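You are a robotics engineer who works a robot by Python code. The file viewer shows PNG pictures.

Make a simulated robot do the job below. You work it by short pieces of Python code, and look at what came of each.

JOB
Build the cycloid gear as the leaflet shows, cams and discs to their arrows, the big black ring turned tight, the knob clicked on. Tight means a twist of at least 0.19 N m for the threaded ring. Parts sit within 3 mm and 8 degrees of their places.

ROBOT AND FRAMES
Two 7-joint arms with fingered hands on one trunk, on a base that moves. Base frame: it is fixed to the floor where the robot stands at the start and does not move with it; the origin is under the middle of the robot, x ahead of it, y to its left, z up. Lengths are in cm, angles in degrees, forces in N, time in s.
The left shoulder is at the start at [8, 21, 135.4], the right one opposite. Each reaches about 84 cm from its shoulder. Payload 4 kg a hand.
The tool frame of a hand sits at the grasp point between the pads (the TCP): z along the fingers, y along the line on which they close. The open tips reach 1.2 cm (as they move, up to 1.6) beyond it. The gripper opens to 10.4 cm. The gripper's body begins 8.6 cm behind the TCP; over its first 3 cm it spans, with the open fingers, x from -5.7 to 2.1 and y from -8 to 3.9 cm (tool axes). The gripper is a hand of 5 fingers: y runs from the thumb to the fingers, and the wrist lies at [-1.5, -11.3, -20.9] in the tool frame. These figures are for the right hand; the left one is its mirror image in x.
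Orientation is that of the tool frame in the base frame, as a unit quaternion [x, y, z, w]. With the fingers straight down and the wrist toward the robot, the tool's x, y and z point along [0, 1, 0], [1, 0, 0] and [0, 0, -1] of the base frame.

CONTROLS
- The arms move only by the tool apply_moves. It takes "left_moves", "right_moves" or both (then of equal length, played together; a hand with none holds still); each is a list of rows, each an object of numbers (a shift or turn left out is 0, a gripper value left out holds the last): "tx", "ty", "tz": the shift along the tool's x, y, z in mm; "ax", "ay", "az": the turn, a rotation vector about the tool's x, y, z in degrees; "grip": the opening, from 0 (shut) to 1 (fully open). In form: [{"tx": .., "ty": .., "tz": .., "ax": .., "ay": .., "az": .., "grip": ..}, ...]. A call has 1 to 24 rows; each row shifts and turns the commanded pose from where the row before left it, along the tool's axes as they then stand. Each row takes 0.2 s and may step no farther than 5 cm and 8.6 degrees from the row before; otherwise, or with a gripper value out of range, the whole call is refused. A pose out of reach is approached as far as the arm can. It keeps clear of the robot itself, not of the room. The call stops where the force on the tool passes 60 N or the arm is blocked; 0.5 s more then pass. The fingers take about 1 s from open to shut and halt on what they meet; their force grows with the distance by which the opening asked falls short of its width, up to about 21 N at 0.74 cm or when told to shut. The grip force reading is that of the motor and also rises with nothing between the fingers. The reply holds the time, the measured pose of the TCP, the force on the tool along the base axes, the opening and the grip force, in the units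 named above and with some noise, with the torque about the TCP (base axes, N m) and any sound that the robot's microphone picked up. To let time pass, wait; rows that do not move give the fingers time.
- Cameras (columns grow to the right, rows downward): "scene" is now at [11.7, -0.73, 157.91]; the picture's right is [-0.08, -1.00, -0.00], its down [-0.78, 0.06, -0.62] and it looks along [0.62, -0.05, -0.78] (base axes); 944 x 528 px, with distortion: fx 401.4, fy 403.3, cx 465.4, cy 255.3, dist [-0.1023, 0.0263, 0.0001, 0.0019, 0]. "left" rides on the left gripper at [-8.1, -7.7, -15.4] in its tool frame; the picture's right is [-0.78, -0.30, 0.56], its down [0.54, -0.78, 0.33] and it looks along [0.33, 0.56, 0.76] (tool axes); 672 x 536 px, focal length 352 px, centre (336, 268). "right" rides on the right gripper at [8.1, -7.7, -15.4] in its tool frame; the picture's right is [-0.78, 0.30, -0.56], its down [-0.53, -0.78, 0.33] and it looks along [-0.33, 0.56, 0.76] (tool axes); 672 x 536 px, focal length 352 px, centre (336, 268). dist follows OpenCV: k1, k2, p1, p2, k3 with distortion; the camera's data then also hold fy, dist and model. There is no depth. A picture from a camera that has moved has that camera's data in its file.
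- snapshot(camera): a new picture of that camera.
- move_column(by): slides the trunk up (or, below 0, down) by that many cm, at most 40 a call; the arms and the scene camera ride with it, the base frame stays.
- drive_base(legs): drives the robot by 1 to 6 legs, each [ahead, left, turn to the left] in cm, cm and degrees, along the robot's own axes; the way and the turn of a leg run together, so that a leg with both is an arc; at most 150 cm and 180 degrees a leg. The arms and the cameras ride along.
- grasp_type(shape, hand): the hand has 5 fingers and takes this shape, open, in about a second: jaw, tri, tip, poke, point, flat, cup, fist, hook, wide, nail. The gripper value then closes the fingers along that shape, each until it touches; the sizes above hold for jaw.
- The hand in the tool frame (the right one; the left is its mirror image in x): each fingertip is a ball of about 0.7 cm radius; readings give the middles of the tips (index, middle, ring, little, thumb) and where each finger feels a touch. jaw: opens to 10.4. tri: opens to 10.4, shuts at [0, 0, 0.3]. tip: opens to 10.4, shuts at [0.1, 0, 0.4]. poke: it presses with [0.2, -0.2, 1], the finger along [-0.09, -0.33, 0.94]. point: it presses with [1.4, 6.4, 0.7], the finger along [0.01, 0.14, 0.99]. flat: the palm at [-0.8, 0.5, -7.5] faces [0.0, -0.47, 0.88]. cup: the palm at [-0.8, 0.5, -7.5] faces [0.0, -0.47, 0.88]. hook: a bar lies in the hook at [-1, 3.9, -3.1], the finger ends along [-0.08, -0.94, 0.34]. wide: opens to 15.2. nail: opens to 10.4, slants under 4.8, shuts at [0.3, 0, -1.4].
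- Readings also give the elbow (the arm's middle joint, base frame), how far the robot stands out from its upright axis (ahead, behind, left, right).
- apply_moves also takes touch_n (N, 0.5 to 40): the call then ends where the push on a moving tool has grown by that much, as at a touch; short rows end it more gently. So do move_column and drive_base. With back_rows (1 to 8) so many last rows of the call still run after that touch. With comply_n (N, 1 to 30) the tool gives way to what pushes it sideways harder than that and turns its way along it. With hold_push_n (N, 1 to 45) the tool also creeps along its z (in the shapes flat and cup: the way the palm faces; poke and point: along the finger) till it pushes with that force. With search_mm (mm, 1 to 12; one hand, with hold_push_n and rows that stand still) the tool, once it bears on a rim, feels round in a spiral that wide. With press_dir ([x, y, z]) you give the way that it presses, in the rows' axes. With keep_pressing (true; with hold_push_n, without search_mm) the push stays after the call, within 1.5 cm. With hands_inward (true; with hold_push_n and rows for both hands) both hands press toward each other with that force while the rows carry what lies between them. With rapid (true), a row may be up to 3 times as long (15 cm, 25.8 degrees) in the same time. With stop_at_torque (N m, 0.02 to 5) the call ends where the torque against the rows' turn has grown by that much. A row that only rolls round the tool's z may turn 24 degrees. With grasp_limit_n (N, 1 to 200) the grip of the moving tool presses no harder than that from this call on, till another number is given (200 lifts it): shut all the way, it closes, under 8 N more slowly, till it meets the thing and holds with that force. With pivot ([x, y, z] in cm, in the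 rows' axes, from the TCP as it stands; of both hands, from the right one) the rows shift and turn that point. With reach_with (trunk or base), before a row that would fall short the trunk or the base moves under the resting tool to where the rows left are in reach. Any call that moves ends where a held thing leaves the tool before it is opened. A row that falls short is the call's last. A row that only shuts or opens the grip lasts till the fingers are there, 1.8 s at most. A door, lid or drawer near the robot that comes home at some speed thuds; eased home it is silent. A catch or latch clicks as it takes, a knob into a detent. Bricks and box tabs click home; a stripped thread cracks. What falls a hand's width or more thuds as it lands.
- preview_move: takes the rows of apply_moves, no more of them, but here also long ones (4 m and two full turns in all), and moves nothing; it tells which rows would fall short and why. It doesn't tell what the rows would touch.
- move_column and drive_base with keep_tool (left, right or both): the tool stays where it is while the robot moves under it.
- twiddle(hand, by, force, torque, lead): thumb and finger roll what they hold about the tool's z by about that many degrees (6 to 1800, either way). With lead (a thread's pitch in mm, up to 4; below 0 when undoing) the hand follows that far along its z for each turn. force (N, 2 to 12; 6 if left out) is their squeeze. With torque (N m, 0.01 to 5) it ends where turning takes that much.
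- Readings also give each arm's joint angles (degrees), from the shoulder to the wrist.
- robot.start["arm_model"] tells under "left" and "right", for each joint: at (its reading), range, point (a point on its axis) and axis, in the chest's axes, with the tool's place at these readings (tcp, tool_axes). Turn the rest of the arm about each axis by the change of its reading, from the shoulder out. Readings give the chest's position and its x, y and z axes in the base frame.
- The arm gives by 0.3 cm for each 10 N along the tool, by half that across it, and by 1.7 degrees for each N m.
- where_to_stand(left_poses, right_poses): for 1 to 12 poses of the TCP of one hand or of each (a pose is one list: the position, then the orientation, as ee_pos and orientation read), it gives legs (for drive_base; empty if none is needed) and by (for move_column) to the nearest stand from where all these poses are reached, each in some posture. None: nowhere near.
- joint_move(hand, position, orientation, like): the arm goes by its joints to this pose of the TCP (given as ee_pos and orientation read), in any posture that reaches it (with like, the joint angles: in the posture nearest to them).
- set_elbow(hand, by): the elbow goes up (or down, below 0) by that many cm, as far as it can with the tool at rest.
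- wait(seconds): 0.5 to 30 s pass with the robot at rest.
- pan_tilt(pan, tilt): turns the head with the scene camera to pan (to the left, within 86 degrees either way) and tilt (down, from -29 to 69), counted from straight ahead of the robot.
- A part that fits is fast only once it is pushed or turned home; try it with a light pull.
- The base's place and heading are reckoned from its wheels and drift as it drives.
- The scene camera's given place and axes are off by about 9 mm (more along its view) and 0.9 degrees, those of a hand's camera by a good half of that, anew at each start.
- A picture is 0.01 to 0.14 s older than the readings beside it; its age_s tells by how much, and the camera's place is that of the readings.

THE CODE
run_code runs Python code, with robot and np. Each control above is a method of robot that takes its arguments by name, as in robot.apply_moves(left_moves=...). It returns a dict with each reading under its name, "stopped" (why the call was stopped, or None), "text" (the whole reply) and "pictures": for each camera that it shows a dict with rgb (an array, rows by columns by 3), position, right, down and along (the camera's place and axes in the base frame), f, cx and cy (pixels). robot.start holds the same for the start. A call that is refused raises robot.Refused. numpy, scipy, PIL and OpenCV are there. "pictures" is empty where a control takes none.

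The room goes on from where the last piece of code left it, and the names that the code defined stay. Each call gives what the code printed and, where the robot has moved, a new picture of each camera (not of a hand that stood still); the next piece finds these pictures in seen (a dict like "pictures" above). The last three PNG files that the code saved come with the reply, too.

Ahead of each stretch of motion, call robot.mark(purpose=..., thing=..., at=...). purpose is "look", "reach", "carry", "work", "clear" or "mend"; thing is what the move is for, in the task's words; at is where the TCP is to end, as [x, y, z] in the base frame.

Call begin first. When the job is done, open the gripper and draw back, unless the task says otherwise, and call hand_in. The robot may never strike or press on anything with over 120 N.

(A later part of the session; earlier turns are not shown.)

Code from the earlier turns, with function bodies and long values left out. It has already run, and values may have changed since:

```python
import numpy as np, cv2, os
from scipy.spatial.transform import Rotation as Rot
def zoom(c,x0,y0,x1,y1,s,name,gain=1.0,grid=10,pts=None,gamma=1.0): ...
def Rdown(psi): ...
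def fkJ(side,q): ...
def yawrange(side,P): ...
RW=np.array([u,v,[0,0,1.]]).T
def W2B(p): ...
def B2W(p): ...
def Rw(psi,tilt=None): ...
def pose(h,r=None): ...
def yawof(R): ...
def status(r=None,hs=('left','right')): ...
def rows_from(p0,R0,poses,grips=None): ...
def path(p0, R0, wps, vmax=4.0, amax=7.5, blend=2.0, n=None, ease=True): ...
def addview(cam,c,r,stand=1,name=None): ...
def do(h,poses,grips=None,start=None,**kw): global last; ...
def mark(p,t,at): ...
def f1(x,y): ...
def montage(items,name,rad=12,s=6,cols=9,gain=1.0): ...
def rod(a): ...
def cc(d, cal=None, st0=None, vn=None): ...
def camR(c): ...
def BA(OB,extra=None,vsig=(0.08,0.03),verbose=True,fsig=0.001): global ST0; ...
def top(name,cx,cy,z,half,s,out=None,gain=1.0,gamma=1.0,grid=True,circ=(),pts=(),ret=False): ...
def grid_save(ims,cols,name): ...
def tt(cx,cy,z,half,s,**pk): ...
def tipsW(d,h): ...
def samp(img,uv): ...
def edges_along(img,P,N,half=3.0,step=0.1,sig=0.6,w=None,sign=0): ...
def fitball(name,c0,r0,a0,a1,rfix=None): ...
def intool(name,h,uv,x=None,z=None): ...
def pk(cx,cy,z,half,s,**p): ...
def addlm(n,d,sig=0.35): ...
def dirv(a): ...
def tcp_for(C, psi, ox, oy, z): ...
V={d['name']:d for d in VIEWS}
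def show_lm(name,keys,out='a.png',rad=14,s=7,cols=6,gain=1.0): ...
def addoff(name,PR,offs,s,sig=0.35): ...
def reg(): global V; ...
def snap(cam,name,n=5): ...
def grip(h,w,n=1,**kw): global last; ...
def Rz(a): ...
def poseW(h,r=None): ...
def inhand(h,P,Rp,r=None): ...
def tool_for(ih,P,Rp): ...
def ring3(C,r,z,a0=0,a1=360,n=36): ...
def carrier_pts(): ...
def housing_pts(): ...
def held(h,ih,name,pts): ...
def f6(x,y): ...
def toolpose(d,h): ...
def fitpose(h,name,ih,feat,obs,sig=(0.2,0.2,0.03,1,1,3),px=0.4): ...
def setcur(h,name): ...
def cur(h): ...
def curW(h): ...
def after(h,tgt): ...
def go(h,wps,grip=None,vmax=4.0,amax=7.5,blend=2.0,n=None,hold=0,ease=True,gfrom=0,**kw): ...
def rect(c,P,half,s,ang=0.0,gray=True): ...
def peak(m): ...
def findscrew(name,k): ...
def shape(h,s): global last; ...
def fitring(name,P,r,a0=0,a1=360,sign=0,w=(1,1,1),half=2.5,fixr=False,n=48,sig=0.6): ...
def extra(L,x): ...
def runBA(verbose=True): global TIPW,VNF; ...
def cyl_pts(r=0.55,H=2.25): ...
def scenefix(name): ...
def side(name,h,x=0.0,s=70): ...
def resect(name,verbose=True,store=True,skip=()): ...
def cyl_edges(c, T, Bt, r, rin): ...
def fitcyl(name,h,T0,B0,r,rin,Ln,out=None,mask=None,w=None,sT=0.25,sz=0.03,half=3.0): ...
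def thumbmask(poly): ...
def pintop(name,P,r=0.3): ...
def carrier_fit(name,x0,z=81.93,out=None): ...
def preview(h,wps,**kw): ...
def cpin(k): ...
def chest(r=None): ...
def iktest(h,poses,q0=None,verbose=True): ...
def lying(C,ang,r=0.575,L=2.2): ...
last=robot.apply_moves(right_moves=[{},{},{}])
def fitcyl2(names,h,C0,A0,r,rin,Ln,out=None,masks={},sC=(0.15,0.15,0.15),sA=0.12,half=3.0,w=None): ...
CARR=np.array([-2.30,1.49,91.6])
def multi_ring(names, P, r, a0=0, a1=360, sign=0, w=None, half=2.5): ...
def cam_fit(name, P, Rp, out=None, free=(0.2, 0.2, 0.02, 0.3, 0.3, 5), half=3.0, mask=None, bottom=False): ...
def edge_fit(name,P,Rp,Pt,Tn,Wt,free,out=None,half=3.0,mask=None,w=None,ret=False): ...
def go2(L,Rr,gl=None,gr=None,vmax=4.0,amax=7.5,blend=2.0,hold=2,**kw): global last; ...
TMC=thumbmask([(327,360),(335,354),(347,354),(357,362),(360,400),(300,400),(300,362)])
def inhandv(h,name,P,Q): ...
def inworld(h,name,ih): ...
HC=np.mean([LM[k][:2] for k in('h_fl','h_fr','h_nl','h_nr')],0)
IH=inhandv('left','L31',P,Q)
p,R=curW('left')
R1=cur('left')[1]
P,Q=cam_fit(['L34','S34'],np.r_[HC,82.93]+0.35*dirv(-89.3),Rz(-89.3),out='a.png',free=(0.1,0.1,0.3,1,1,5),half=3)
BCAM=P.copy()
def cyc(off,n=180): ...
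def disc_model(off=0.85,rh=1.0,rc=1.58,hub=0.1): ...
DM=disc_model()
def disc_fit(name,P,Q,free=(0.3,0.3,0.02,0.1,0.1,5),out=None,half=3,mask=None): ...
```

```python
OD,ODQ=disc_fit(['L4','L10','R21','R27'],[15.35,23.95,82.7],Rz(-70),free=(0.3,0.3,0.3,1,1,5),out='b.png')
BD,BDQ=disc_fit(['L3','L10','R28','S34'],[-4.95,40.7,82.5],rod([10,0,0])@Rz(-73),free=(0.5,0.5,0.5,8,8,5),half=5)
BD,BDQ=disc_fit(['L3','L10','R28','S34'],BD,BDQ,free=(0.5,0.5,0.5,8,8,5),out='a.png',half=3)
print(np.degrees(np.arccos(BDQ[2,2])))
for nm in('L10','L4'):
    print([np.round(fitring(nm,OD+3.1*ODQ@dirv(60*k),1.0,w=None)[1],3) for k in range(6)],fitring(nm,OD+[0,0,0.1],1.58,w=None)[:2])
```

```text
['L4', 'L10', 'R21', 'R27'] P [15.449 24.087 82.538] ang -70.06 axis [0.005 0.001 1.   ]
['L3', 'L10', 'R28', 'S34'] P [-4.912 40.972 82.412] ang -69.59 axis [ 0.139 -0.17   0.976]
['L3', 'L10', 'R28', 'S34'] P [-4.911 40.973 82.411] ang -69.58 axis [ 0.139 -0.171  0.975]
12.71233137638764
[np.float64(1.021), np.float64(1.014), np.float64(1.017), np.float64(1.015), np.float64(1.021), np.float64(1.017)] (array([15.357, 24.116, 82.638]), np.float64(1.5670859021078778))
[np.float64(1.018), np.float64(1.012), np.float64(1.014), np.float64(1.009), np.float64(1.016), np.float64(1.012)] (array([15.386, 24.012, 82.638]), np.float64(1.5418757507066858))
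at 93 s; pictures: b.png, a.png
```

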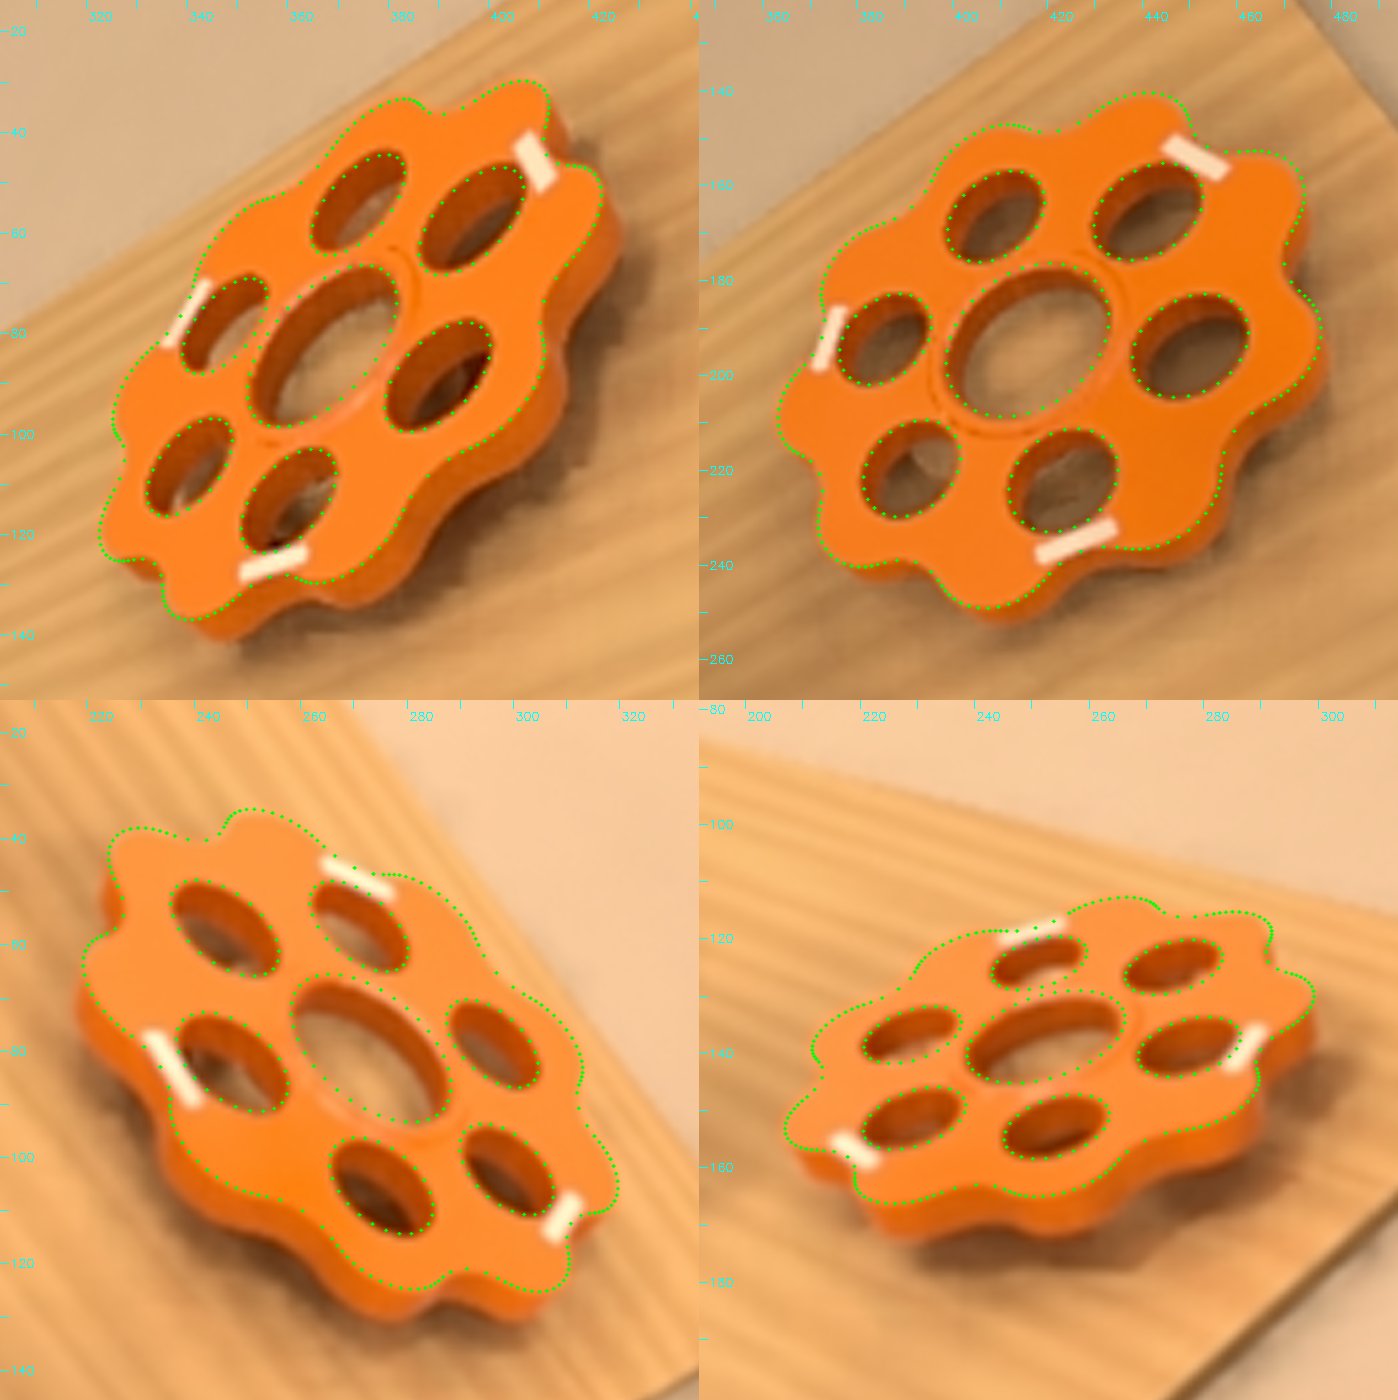

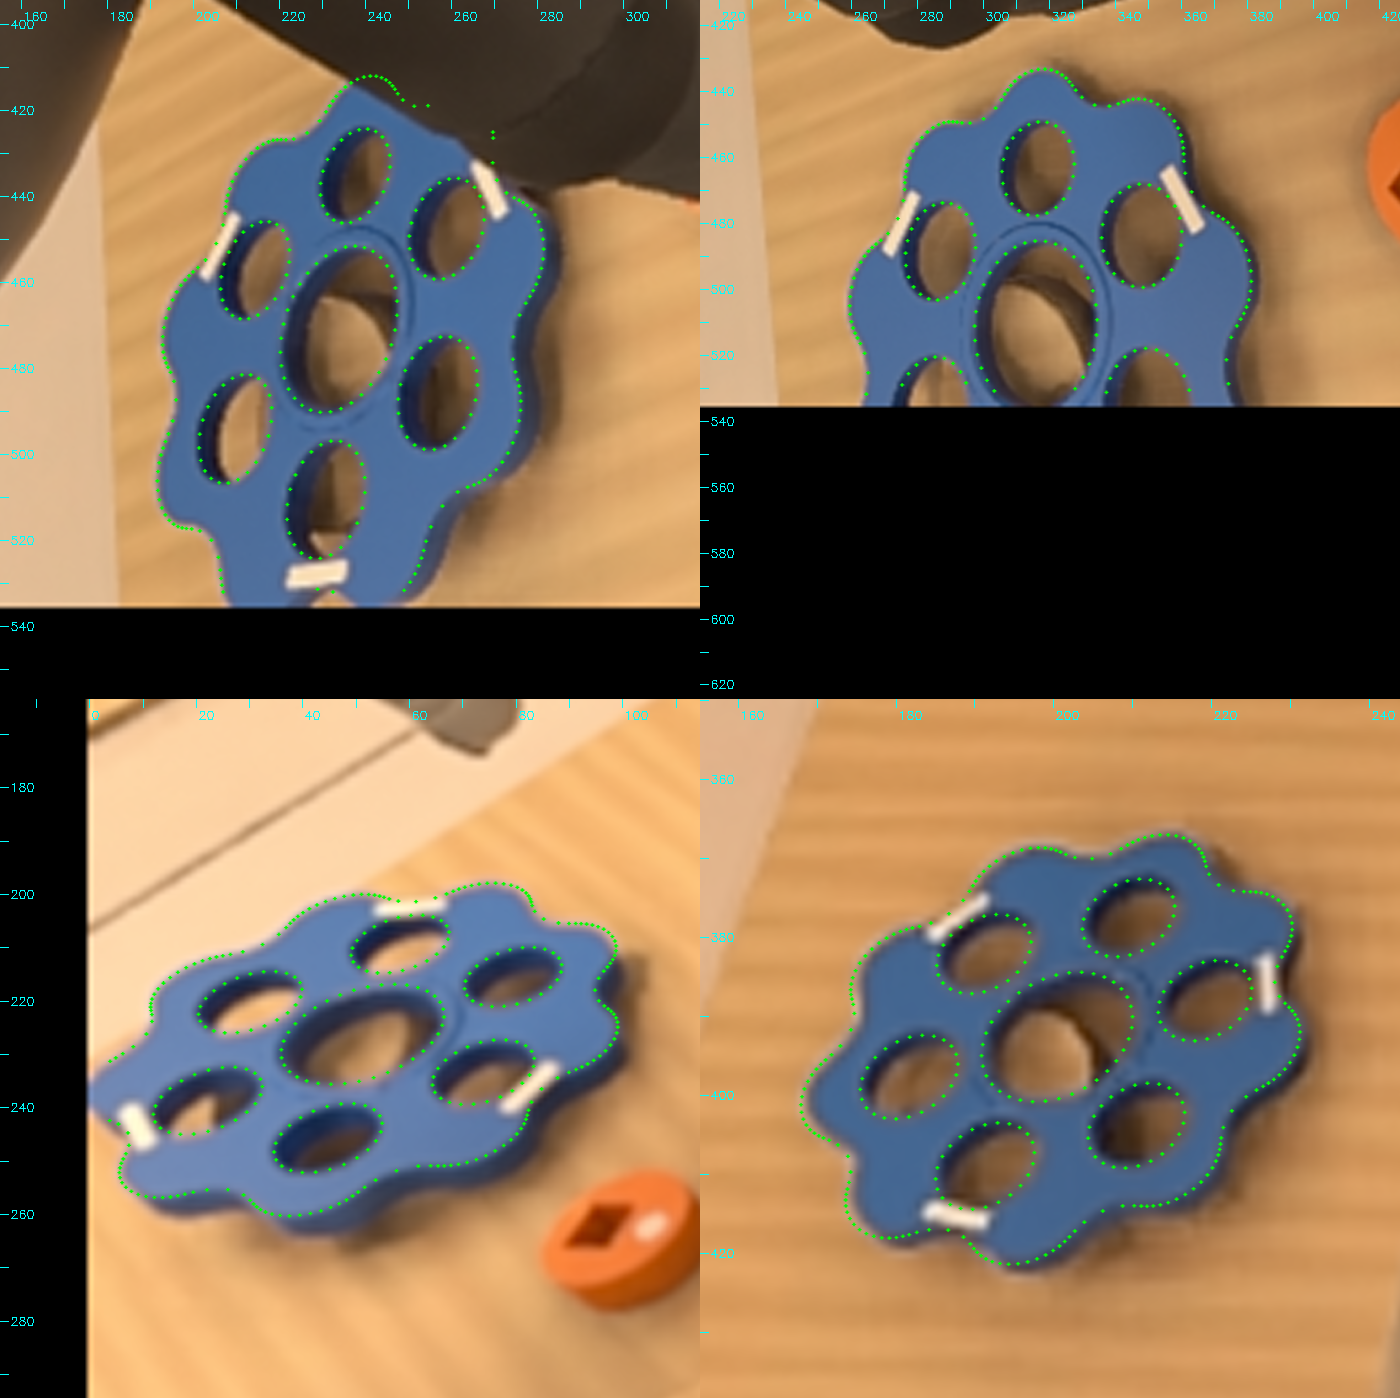

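```python
DM=disc_model(0.85,1.015,1.57,0.1)
def disc_grip(P,Q,k=0,up=0.0,depth=0.3):
    Qk=Q@Rz(120*k); return P+Qk@np.array([-1.55,0.05,0.37-depth+up]),RW@Qk@Rdown(90)
setcur('left','L34')
pg,Rg=disc_grip(BD,BDQ); ph,_=disc_grip(BD,BDQ,up=2.4); pH,_=disc_grip(BD,BDQ,up=8)
print(pg,ph,pH)
mark('reach','blue disc',pg)
shape('left','tip')
go('left',[(pH,Rg),(ph,Rg)],grip=3.45,vmax=3.5,blend=1.5,hold=2)
status(hs=['left'])
snap('left','L35'); resect('L35'); p,R=toolpose('L35','left'); print(p,ph)
HM=thumbmask([(0,300),(200,195),(235,195),(300,222),(345,275),(345,305),(320,305),(295,330),(300,365),(345,358),(368,372),(368,400),(330,415),(300,432),(255,425),(195,385),(100,536),(0,536)])
P,Q=disc_fit('L35',BD,BDQ,free=(0.3,0.3,0.03,0.5,0.5,2),out='a.png',mask=HM,half=4)
print((tipsW('L35','left')[[0,4]]-P)@Q)
```

```text
[-5.384 42.4   82.8  ] [-5.05  41.991 85.141] [-4.271 41.036 90.604]
left W [-5.12 42.16 84.91] yaw 21.5 z [-0.142  0.163 -0.976] F [-0.5  0.   0.3] M [0.   0.01 0.  ] w 3.22 gf 0.1 tip q [32.0, 2.0, 11.0, 101.8, 3.2, -69.3, -27.3]
   tips [[0.02, 2.39, 0.36], [0.87, -0.36, -4.67], [2.53, -0.72, -5.46], [3.62, -0.85, -6.22], [0.05, -2.47, 0.29]] {'left_mean force': [0.28, 0.1, -0.23], "left joints allow a turn about the tool's z of": [190.0, -200.0]}
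t 98.7 stopped None {}
resect L35 ['lb_nl'] [ 0.01   0.011 -0.005  0.102 -0.066  0.041] res [ 0.1 -0.1]
[-5.2   42.134 84.94 ] [-5.05  41.991 85.141]
['L35'] P [-4.89  40.881 82.396] ang -69.57 axis [ 0.142 -0.177  0.974]
[[-1.821  2.378  1.843]
 [-1.842 -2.482  1.931]]
at 99 s; pictures: scene, left, a.png
```

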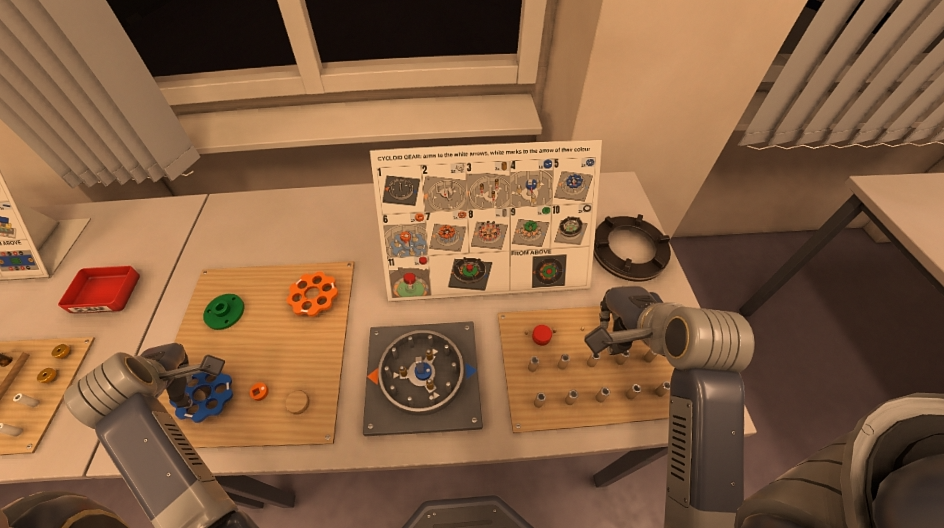

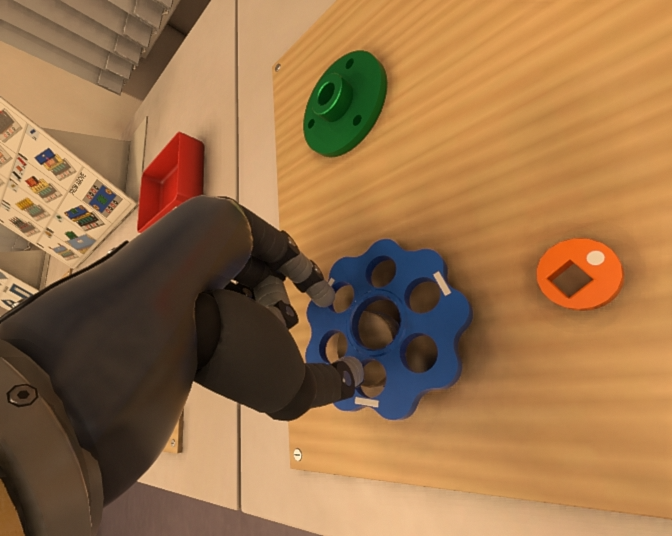

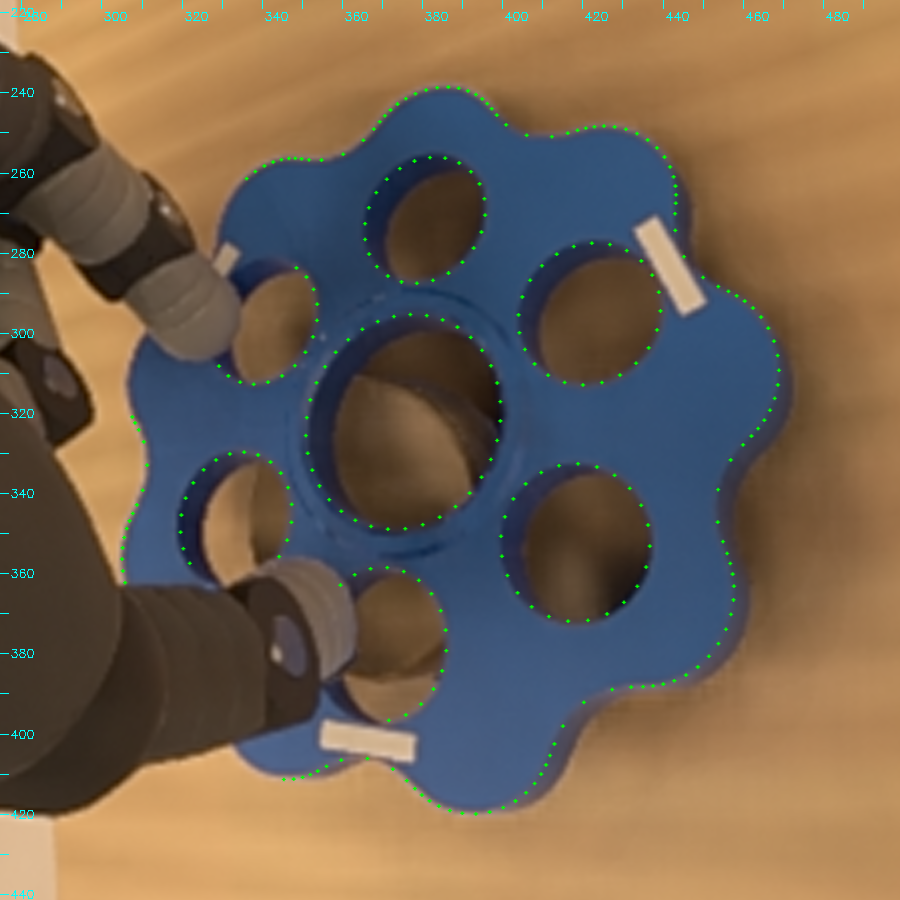

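```python
BD,BDQ=P,Q
setcur('left','L35'); p,R=curW('left'); R1=cur('left')[1]
d1=Q@np.array([0.28,0.02,-0.7]); d2=Q@np.array([0.28,0.02,-2.22])
go('left',[(p+d1,R1),(p+d2,R1)],vmax=0.4,blend=0.05,touch_n=3,ease=False)
status(hs=['left'])
snap('left','L36'); resect('L36')
P,Q=disc_fit('L36',BD,BDQ,free=(0.3,0.3,0.1,2,2,2),out='a.png',mask=HM,half=4)
print((tipsW('L36','left')[[0,4]]-P)@Q)
```

```text
left W [-5.45 42.32 82.76] yaw 21.5 z [-0.143  0.165 -0.976] F [-1.2 -1.3  2. ] M [-0.01  0.07  0.03] w 3.23 gf 0.1 tip q [32.0, 0.8, 11.1, 98.6, 3.6, -65.0, -27.7]
   tips [[0.02, 2.39, 0.36], [0.87, -0.36, -4.67], [2.53, -0.72, -5.46], [3.62, -0.85, -6.22], [0.05, -2.47, 0.29]] {'left_touch': [None, None, None, None, [-0.02, -2.82, 1.16]], "left joints allow a turn about the tool's z of": [190.0, -190.0]}
t 100.3 stopped None {}
resect L36 ['lb_nl'] [-0.008  0.006 -0.005  0.061  0.061 -0.02 ] res [0.1 0.1]
['L36'] P [-4.757 40.852 82.321] ang -69.78 axis [ 0.143 -0.18   0.973]
[[-1.584  2.288 -0.305]
 [-1.584 -2.572 -0.216]]
at 100 s; pictures: scene, left, a.png
```

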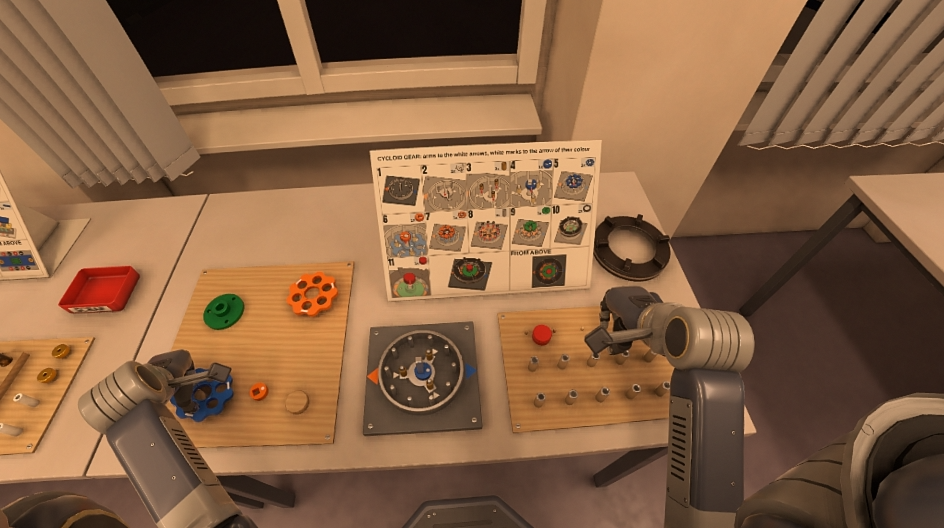

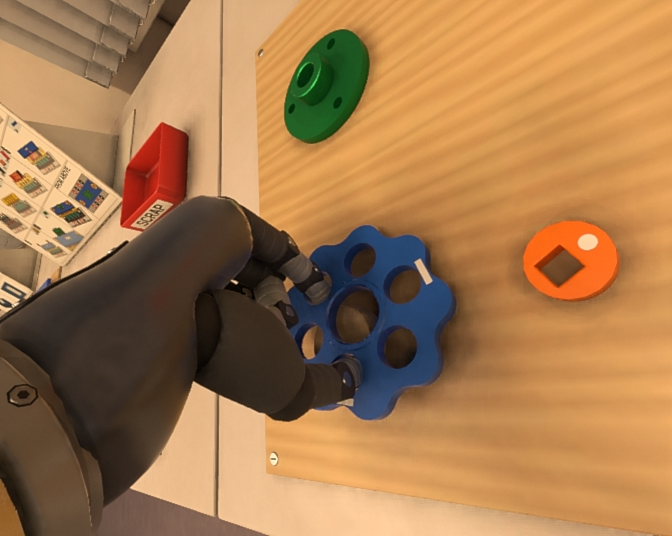

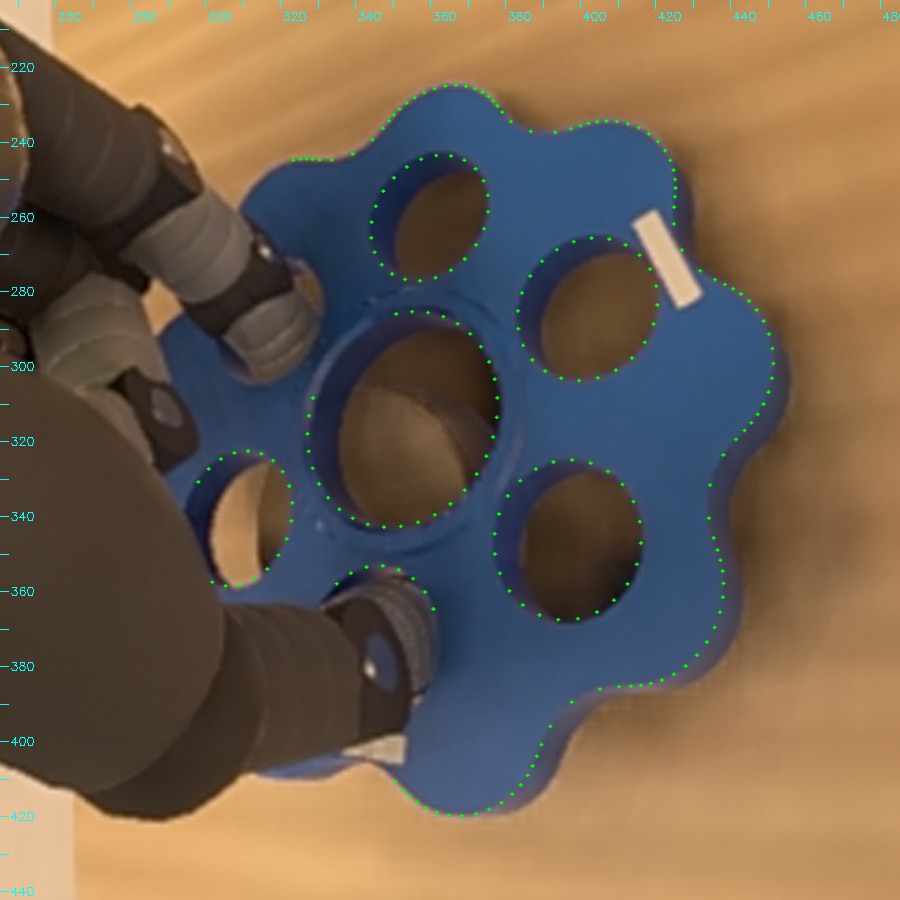

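```python
IH0=inhandv('left','L36',P,Q)
setcur('left','L36'); p,R=curW('left'); R1=cur('left')[1]
grip('left',0,n=2,grasp_limit_n=6); status(hs=['left'])
grip('left',0,n=2,grasp_limit_n=14); status(hs=['left'])
mark('carry','blue disc into the housing',(-2.3,2.7,82.9))
go('left',[(p+[0,0,1.5],R1)],vmax=0.6)
status(hs=['left'])
snap('left','L37'); resect('L37')
P,Q=disc_fit('L37',*inworld('left','L37',IH0),free=(0.3,0.3,0.3,6,6,3),mask=HM,half=7)
P,Q=disc_fit('L37',P,Q,free=(0.3,0.3,0.1,6,6,3),out='a.png',mask=HM,half=3)
IH=inhandv('left','L37',P,Q); print(IH[0],np.degrees(Rot.from_matrix(IH[1]@IH0[1].T).as_rotvec()),(tipsW('L37','left')[[0,4]]-P)@Q)
```

```text
left W [-5.45 42.28 82.73] yaw 21.5 z [-0.143  0.165 -0.976] F [-2.1 -1.6  1.9] M [0.02 0.04 0.01] w 2.78 gf 5.5 tip q [31.9, 0.8, 11.1, 98.5, 3.5, -65.0, -27.6]
   tips [[-0.13, 1.82, 0.48], [0.8, -0.4, -5.45], [2.49, -0.71, -6.16], [3.6, -0.83, -6.72], [0.05, -2.47, 0.29]] {'left_mean force': [-0.17, -0.79, 2.2], 'left_touch': [[0.04, 1.38, 0.57], None, None, None, [0.1, -2.33, 0.72]], "left joints allow a turn about the tool's z of": [190.0, -190.0]}
t 101.6 stopped None {}
left W [-5.45 42.27 82.76] yaw 21.5 z [-0.143  0.165 -0.976] F [-2.2 -1.2  2.9] M [-0.03  0.07  0.04] w 2.71 gf 14.2 tip q [31.9, 0.8, 11.1, 98.6, 3.5, -65.0, -27.5]
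   tips [[-0.11, 1.7, 0.32], [0.78, -0.18, -5.83], [2.43, -0.48, -6.45], [3.7, -0.59, -6.99], [0.05, -2.47, 0.29]] {'left_mean force': [-1.06, -1.75, 2.28], 'left_touch': [[-0.01, 1.32, 0.38], None, None, None, [0.11, -2.16, 0.45]], "left joints allow a turn about the tool's z of": [190.0, -190.0]}
t 102.5 stopped None {}
left W [-5.24 42.26 84.21] yaw 21.5 z [-0.143  0.165 -0.976] F [-1.  -0.5 -0.2] M [-0.   -0.01  0.  ] w 2.65 gf 6.4 tip q [31.9, 1.6, 11.2, 101.0, 3.4, -68.1, -27.5]
   tips [[-0.05, 1.87, 0.33], [0.8, -0.2, -5.84], [2.49, -0.42, -6.65], [3.7, -0.59, -6.99], [-0.01, -2.35, 0.29]] {'left_touch': [[-0.04, 1.54, 0.42], None, None, None, [0.07, -1.85, 0.29]], "left joints allow a turn about the tool's z of": [190.0, -200.0]}
t 103.8 stopped None {}
resect L37 ['lb_nl'] [ 0.004 -0.004  0.003 -0.035 -0.028  0.01 ] res [-0.1 -0. ]
['L37'] P [-4.795 40.815 83.659] ang -69.98 axis [ 0.195 -0.309  0.931]
['L37'] P [-4.794 40.817 83.658] ang -69.97 axis [ 0.195 -0.31   0.931]
[-1.561 -0.037  0.311] [ 0.13   8.413 -0.498] [[-1.485  1.91  -0.26 ]
 [-1.54  -2.31  -0.223]]
at 104 s; pictures: scene, left, a.png
```

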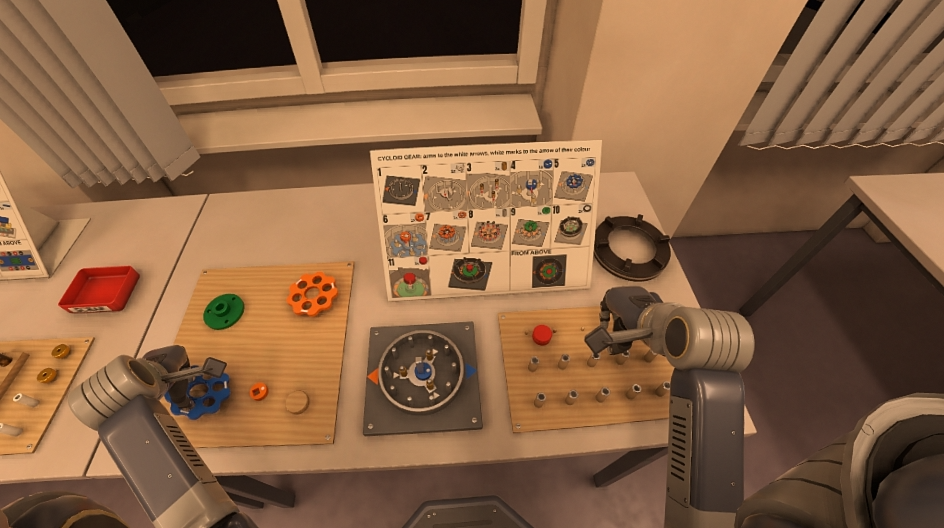

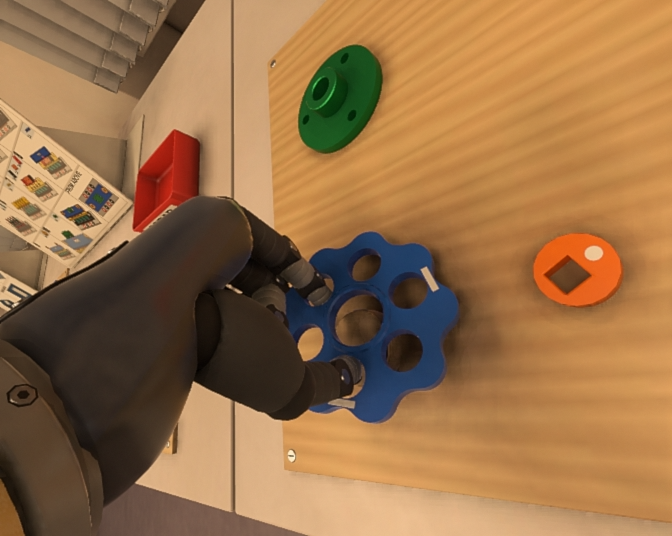

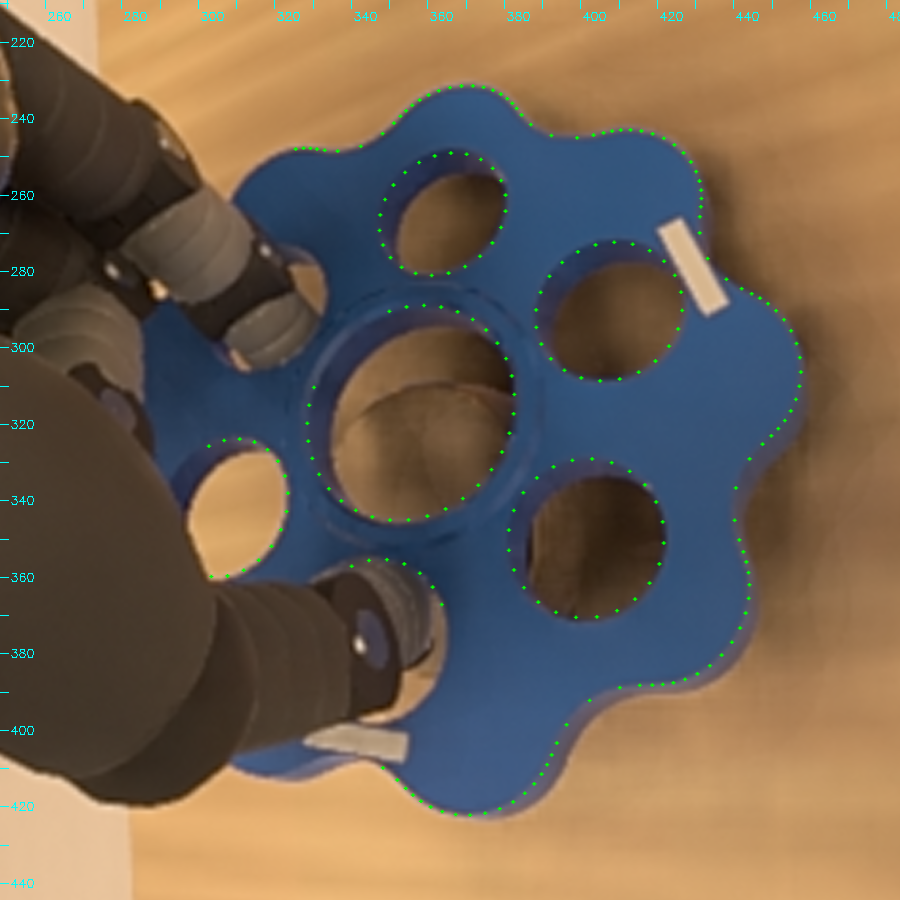

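```python
last=robot.apply_moves(left_moves=[{}]*5); status(hs=['left'])
snap('left','L38'); resect('L38')
P,Q=disc_fit('L38',*inworld('left','L38',IH),free=(0.3,0.3,0.3,6,6,3),mask=HM,half=6)
P,Q=disc_fit('L38',P,Q,free=(0.3,0.3,0.1,6,6,3),mask=HM,half=3)
IH=inhandv('left','L38',P,Q); print(IH[0],np.degrees(Rot.from_matrix(IH[1]@IH0[1].T).as_rotvec()),(tipsW('L38','left')[[0,4]]-P)@Q)
```

```text
left W [-5.26 42.27 84.19] yaw 21.5 z [-0.143  0.165 -0.976] F [-0.3  0.3  0.3] M [ 0.02  0.05 -0.03] w 2.65 gf 6.6 tip q [31.9, 1.6, 11.2, 101.0, 3.4, -68.1, -27.5]
   tips [[-0.05, 1.87, 0.33], [0.8, -0.2, -5.84], [2.49, -0.42, -6.65], [3.7, -0.59, -6.99], [-0.01, -2.35, 0.29]] {'left_mean force': [0.15, 0.02, -0.46], 'left_touch': [[0.01, 1.45, 0.44], None, None, None, [0.07, -1.81, 0.3]], "left joints allow a turn about the tool's z of": [190.0, -200.0]}
t 104.8 stopped None {}
resect L38 ['lb_nl'] [ 0.002 -0.003  0.002 -0.027 -0.011  0.002] res [-0. -0.]
['L38'] P [-4.842 40.805 83.641] ang -69.94 axis [ 0.194 -0.309  0.931]
['L38'] P [-4.842 40.805 83.642] ang -69.95 axis [ 0.195 -0.309  0.931]
[-1.561 -0.038  0.313] [ 0.122  8.404 -0.499] [[-1.485  1.911 -0.259]
 [-1.54  -2.309 -0.222]]
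at 105 s; pictures: scene
```

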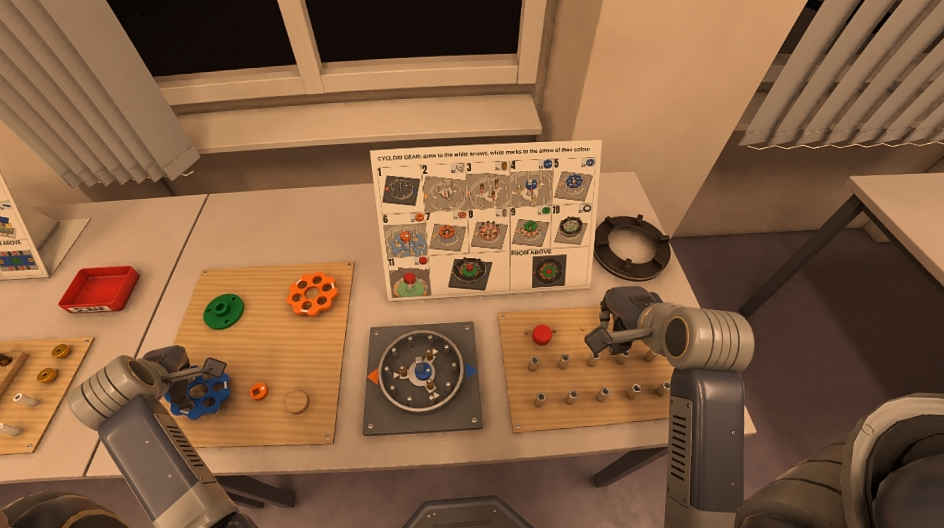

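```python
setcur('left','L38'); p,R=curW('left')
DT=np.array([-2.34,1.2]); DA=-89.0
pt,Rt=tool_for(IH,[*DT,89.3],Rz(DA))
wps=[(p+[0,0,3],RW@R),(np.r_[p[0],p[1]-5,90.3],RW@Rot.from_matrix([R,R,RW.T@Rt]).mean().as_matrix()),(pt+[0,0,0.9],Rt),(pt,Rt)]
go('left',wps,vmax=2.6,amax=4,blend=1.2,hold=1)
status(hs=['left'])
snap('left','L39'); resect('L39')
P,Q=disc_fit('L39',*inworld('left','L39',IH),free=(0.3,0.3,0.3,6,6,3),mask=HM,half=6)
P,Q=disc_fit('L39',P,Q,free=(0.3,0.3,0.1,6,6,3),mask=HM,half=3,out='a.png')
IH=inhandv('left','L39',P,Q); print(IH[0],np.degrees(Rot.from_matrix(IH[1]@IH0[1].T).as_rotvec()),(tipsW('L39','left')[[0,4]]-P)@Q)
```

```text
left W [-2.51  2.55 89.35] yaw 0.4 z [ 0.006 -0.16  -0.987] F [ 0.1 -0.6 -0.8] M [ 0.04 -0.01  0.01] w 2.6 gf 14.0 tip q [8.2, -9.8, -31.4, 117.2, -10.8, -70.9, 23.5]
   tips [[-0.11, 1.81, 0.33], [0.8, -0.2, -5.84], [2.49, -0.42, -6.65], [3.7, -0.59, -6.99], [-0.02, -2.35, 0.32]] {'left_touch': [[0.07, 1.42, 0.38], None, None, None, [0.08, -1.89, 0.27]], "left joints allow a turn about the tool's z of": [240.0, -60.0]}
t 109.1 stopped None {}
resect L39 ['h_fr', 'h_nr', 'rb_fl'] [-0.007 -0.    -0.009  0.063 -0.025  0.035] res [ 0.1  0.   0.1 -0.1 -0.1  0.2]
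['L39'] P [-2.675  0.983 89.261] ang -90.59 axis [-0.015 -0.039  0.999]
['L39'] P [-2.676  0.983 89.263] ang -90.58 axis [-0.015 -0.04   0.999]
[-1.563 -0.171  0.317] [-0.378 10.887  0.67 ] [[-1.455  1.952 -0.328]
 [-1.473 -2.209 -0.288]]
at 109 s; pictures: scene, left, a.png
```

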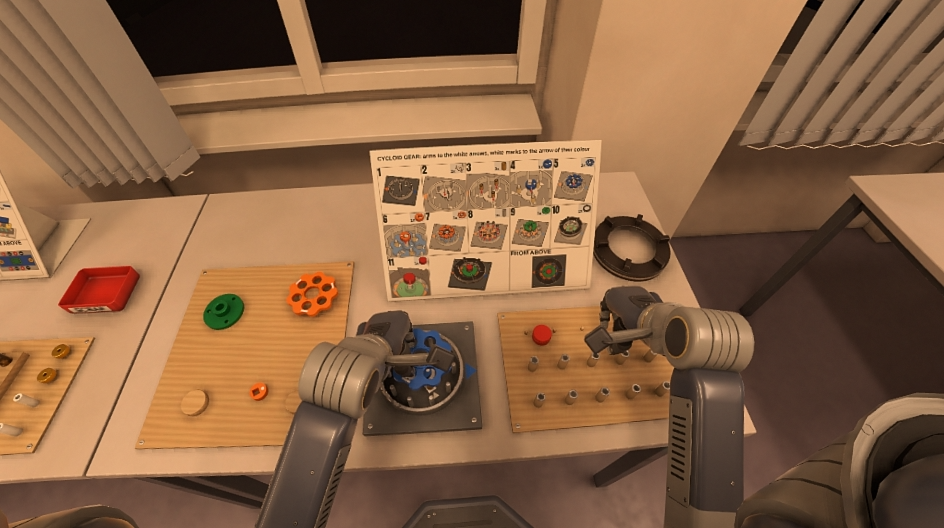

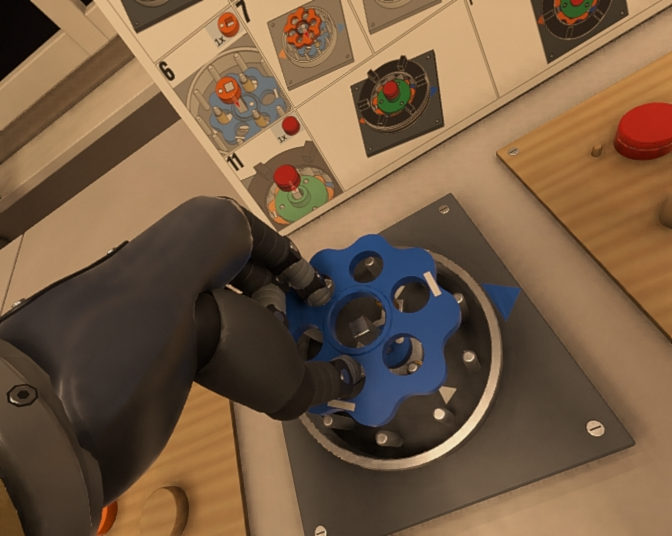

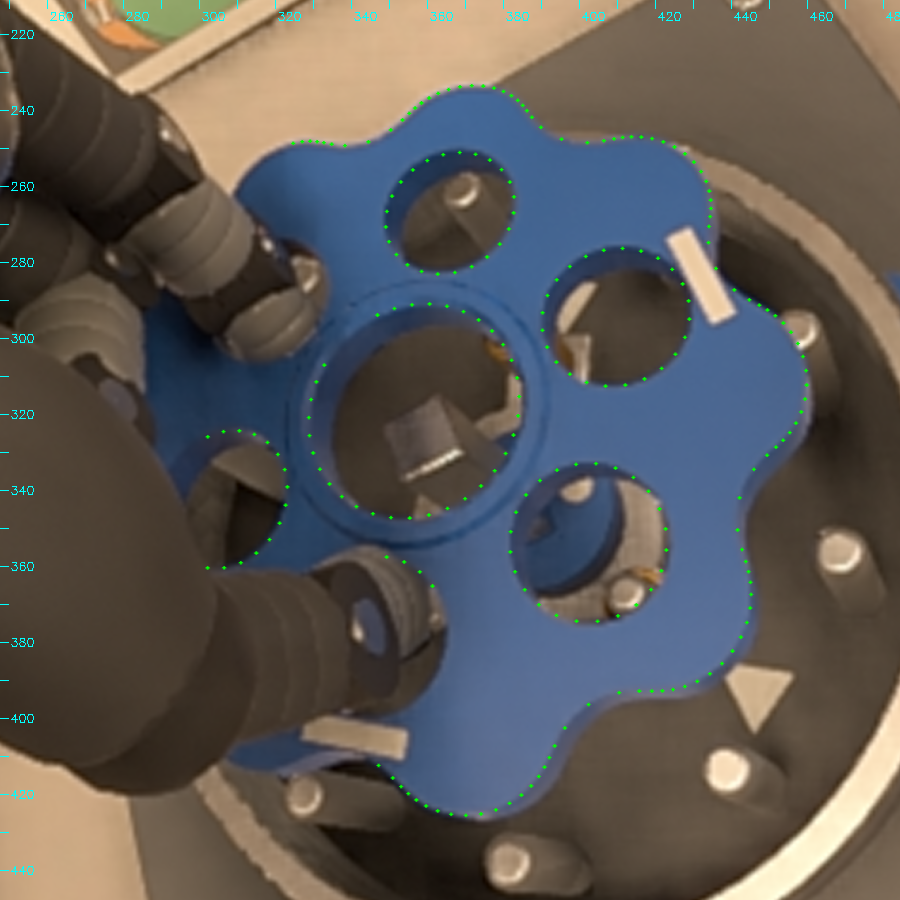

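```python
setcur('left','L39')
DT=np.array([-2.34,1.30])
p1,Rt=tool_for(IH,[*DT,88.3],Rz(DA)); p2,_=tool_for(IH,[*DT,86.3],Rz(DA))
go('left',[(p1,Rt),(p2,Rt)],vmax=0.9,amax=2,blend=0.2,hold=2)
status(hs=['left'])
snap('left','L40'); resect('L40')
P,Q=disc_fit('L40',*inworld('left','L40',IH),free=(0.3,0.3,0.1,6,6,3),mask=HM,half=3,out='a.png')
IH=inhandv('left','L40',P,Q); print(IH[0],np.degrees(Rot.from_matrix(IH[1]@IH0[1].T).as_rotvec()))
```

```text
left W [-2.16  3.12 86.35] yaw 2.1 z [-0.002 -0.198 -0.98 ] F [-0.4 -0.6 -0.5] M [-0.    0.02  0.04] w 2.64 gf 14.6 tip q [9.6, -12.2, -28.7, 112.7, -8.3, -63.9, 22.5]
   tips [[-0.11, 1.81, 0.33], [0.8, -0.2, -5.84], [2.49, -0.42, -6.65], [3.7, -0.59, -6.99], [-0.08, -2.28, 0.28]] {'left_mean force': [0.14, 0.02, -0.5], 'left_touch': [[-0.03, 1.41, 0.41], None, None, None, [0.02, -1.72, 0.28]], "left joints allow a turn about the tool's z of": [240.0, -70.0]}
t 110.5 stopped None {}
resect L40 ['h_fr', 'h_nr', 'rb_fl'] [ 0.013  0.014  0.009  0.14  -0.075  0.089] res [ 0.1  0.1 -0.1 -0.1  0.2  0. ]
['L40'] P [-2.26   1.406 86.35 ] ang -87.75 axis [ 0.002 -0.01   1.   ]
[-1.606 -0.121  0.299] [-0.294 11.285 -0.498]
at 111 s; pictures: scene, left, a.png
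```

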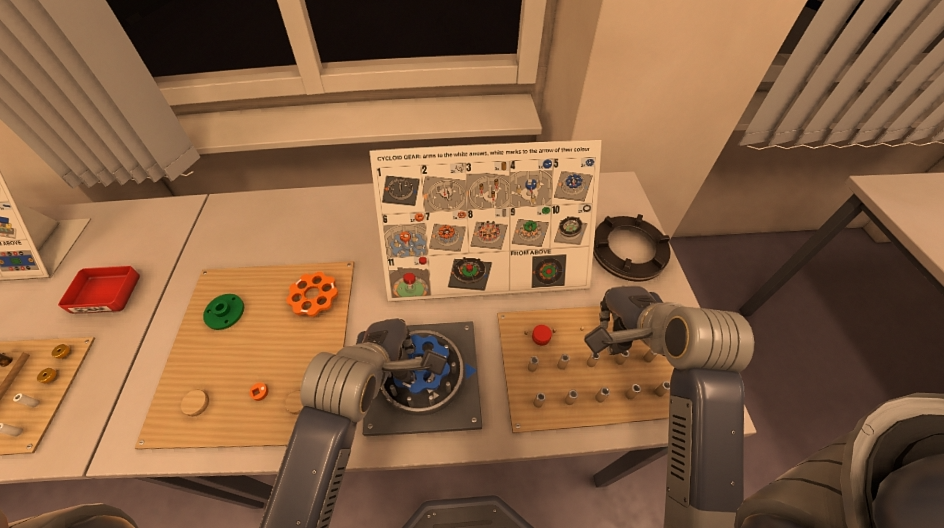

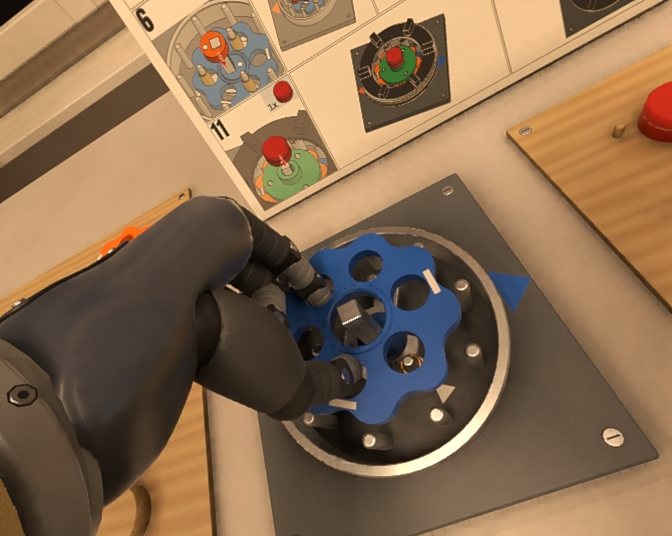

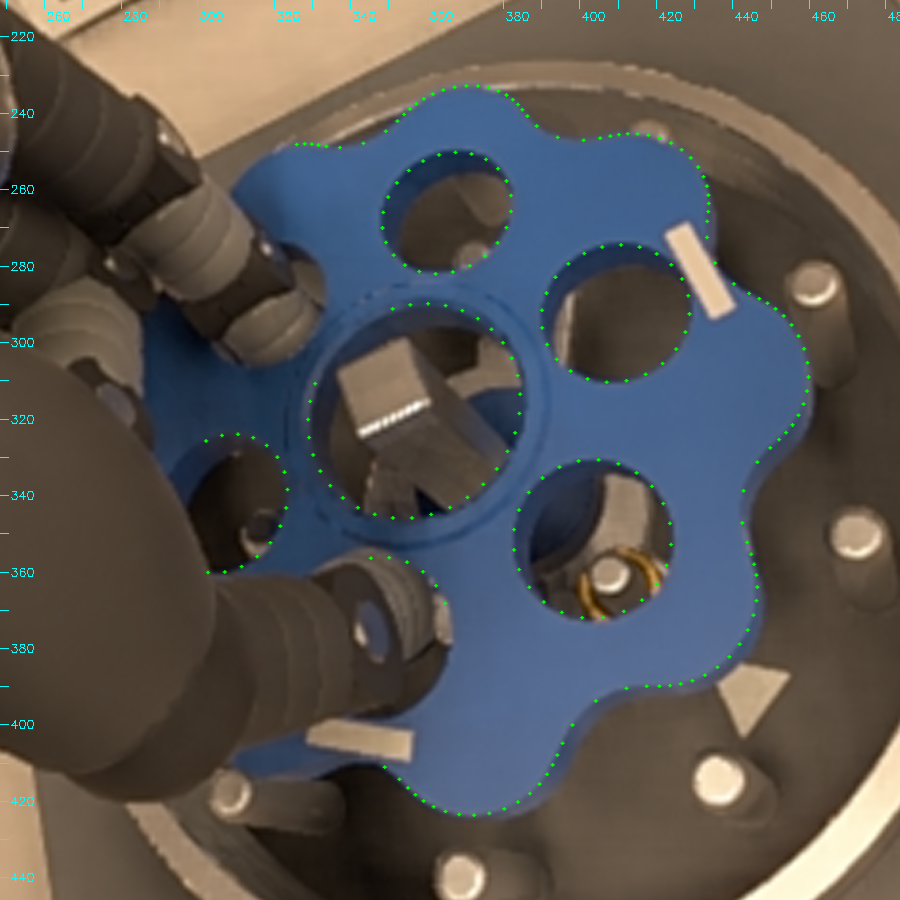

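```python
setcur('left','L40')
DT=np.array([-2.33,1.32])
p1,Rt=tool_for(IH,[*DT,85.95],Rz(DA)); p2,_=tool_for(IH,[-2.33,1.27,84.1],Rz(DA))
go('left',[(p1,Rt),(p2,Rt)],vmax=0.35,amax=1,blend=0.05,touch_n=2.5,ease=False,hold=1)
status(hs=['left'])
snap('left','L41'); resect('L41')
P,Q=disc_fit('L41',*inworld('left','L41',IH),free=(0.3,0.3,0.1,6,6,3),mask=HM,half=4,out='a.png')
IH=inhandv('left','L41',P,Q); print(IH[0],np.degrees(Rot.from_matrix(IH[1]@IH0[1].T).as_rotvec()))
f=fitring('L41',BCAM,1.5,a0=-150,a1=60,w=None); print(f[:3])
```

```text
left W [-2.34  3.08 83.9 ] yaw 1.2 z [-0.008 -0.206 -0.979] F [-1.2  0.2 -0.5] M [ 0.04 -0.01  0.04] w 2.64 gf 13.4 tip q [9.7, -13.7, -27.3, 109.0, -6.8, -58.8, 20.5]
   tips [[-0.11, 1.81, 0.33], [0.8, -0.2, -5.84], [2.49, -0.42, -6.65], [3.7, -0.59, -6.99], [-0.08, -2.28, 0.28]] {'left_touch': [[-0.07, 1.39, 0.41], None, None, None, [-0.05, -1.78, 0.32]], "left joints allow a turn about the tool's z of": [230.0, -80.0]}
t 112.6 stopped None {}
resect L41 ['h_fr', 'h_nr', 'rb_fl'] [ 0.013  0.008  0.006  0.059 -0.101  0.095] res [-0.   0.1 -0.1 -0.1  0.3 -0. ]
['L41'] P [-2.41   1.298 84.   ] ang -88.55 axis [ 0.002 -0.005  1.   ]
[-1.606 -0.126  0.288] [-0.512 11.465 -0.529]
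(array([-2.279,  1.292, 82.97 ]), np.float64(1.562972602951684), np.float64(0.03743401891038056))
at 113 s; pictures: scene, left, a.png
```

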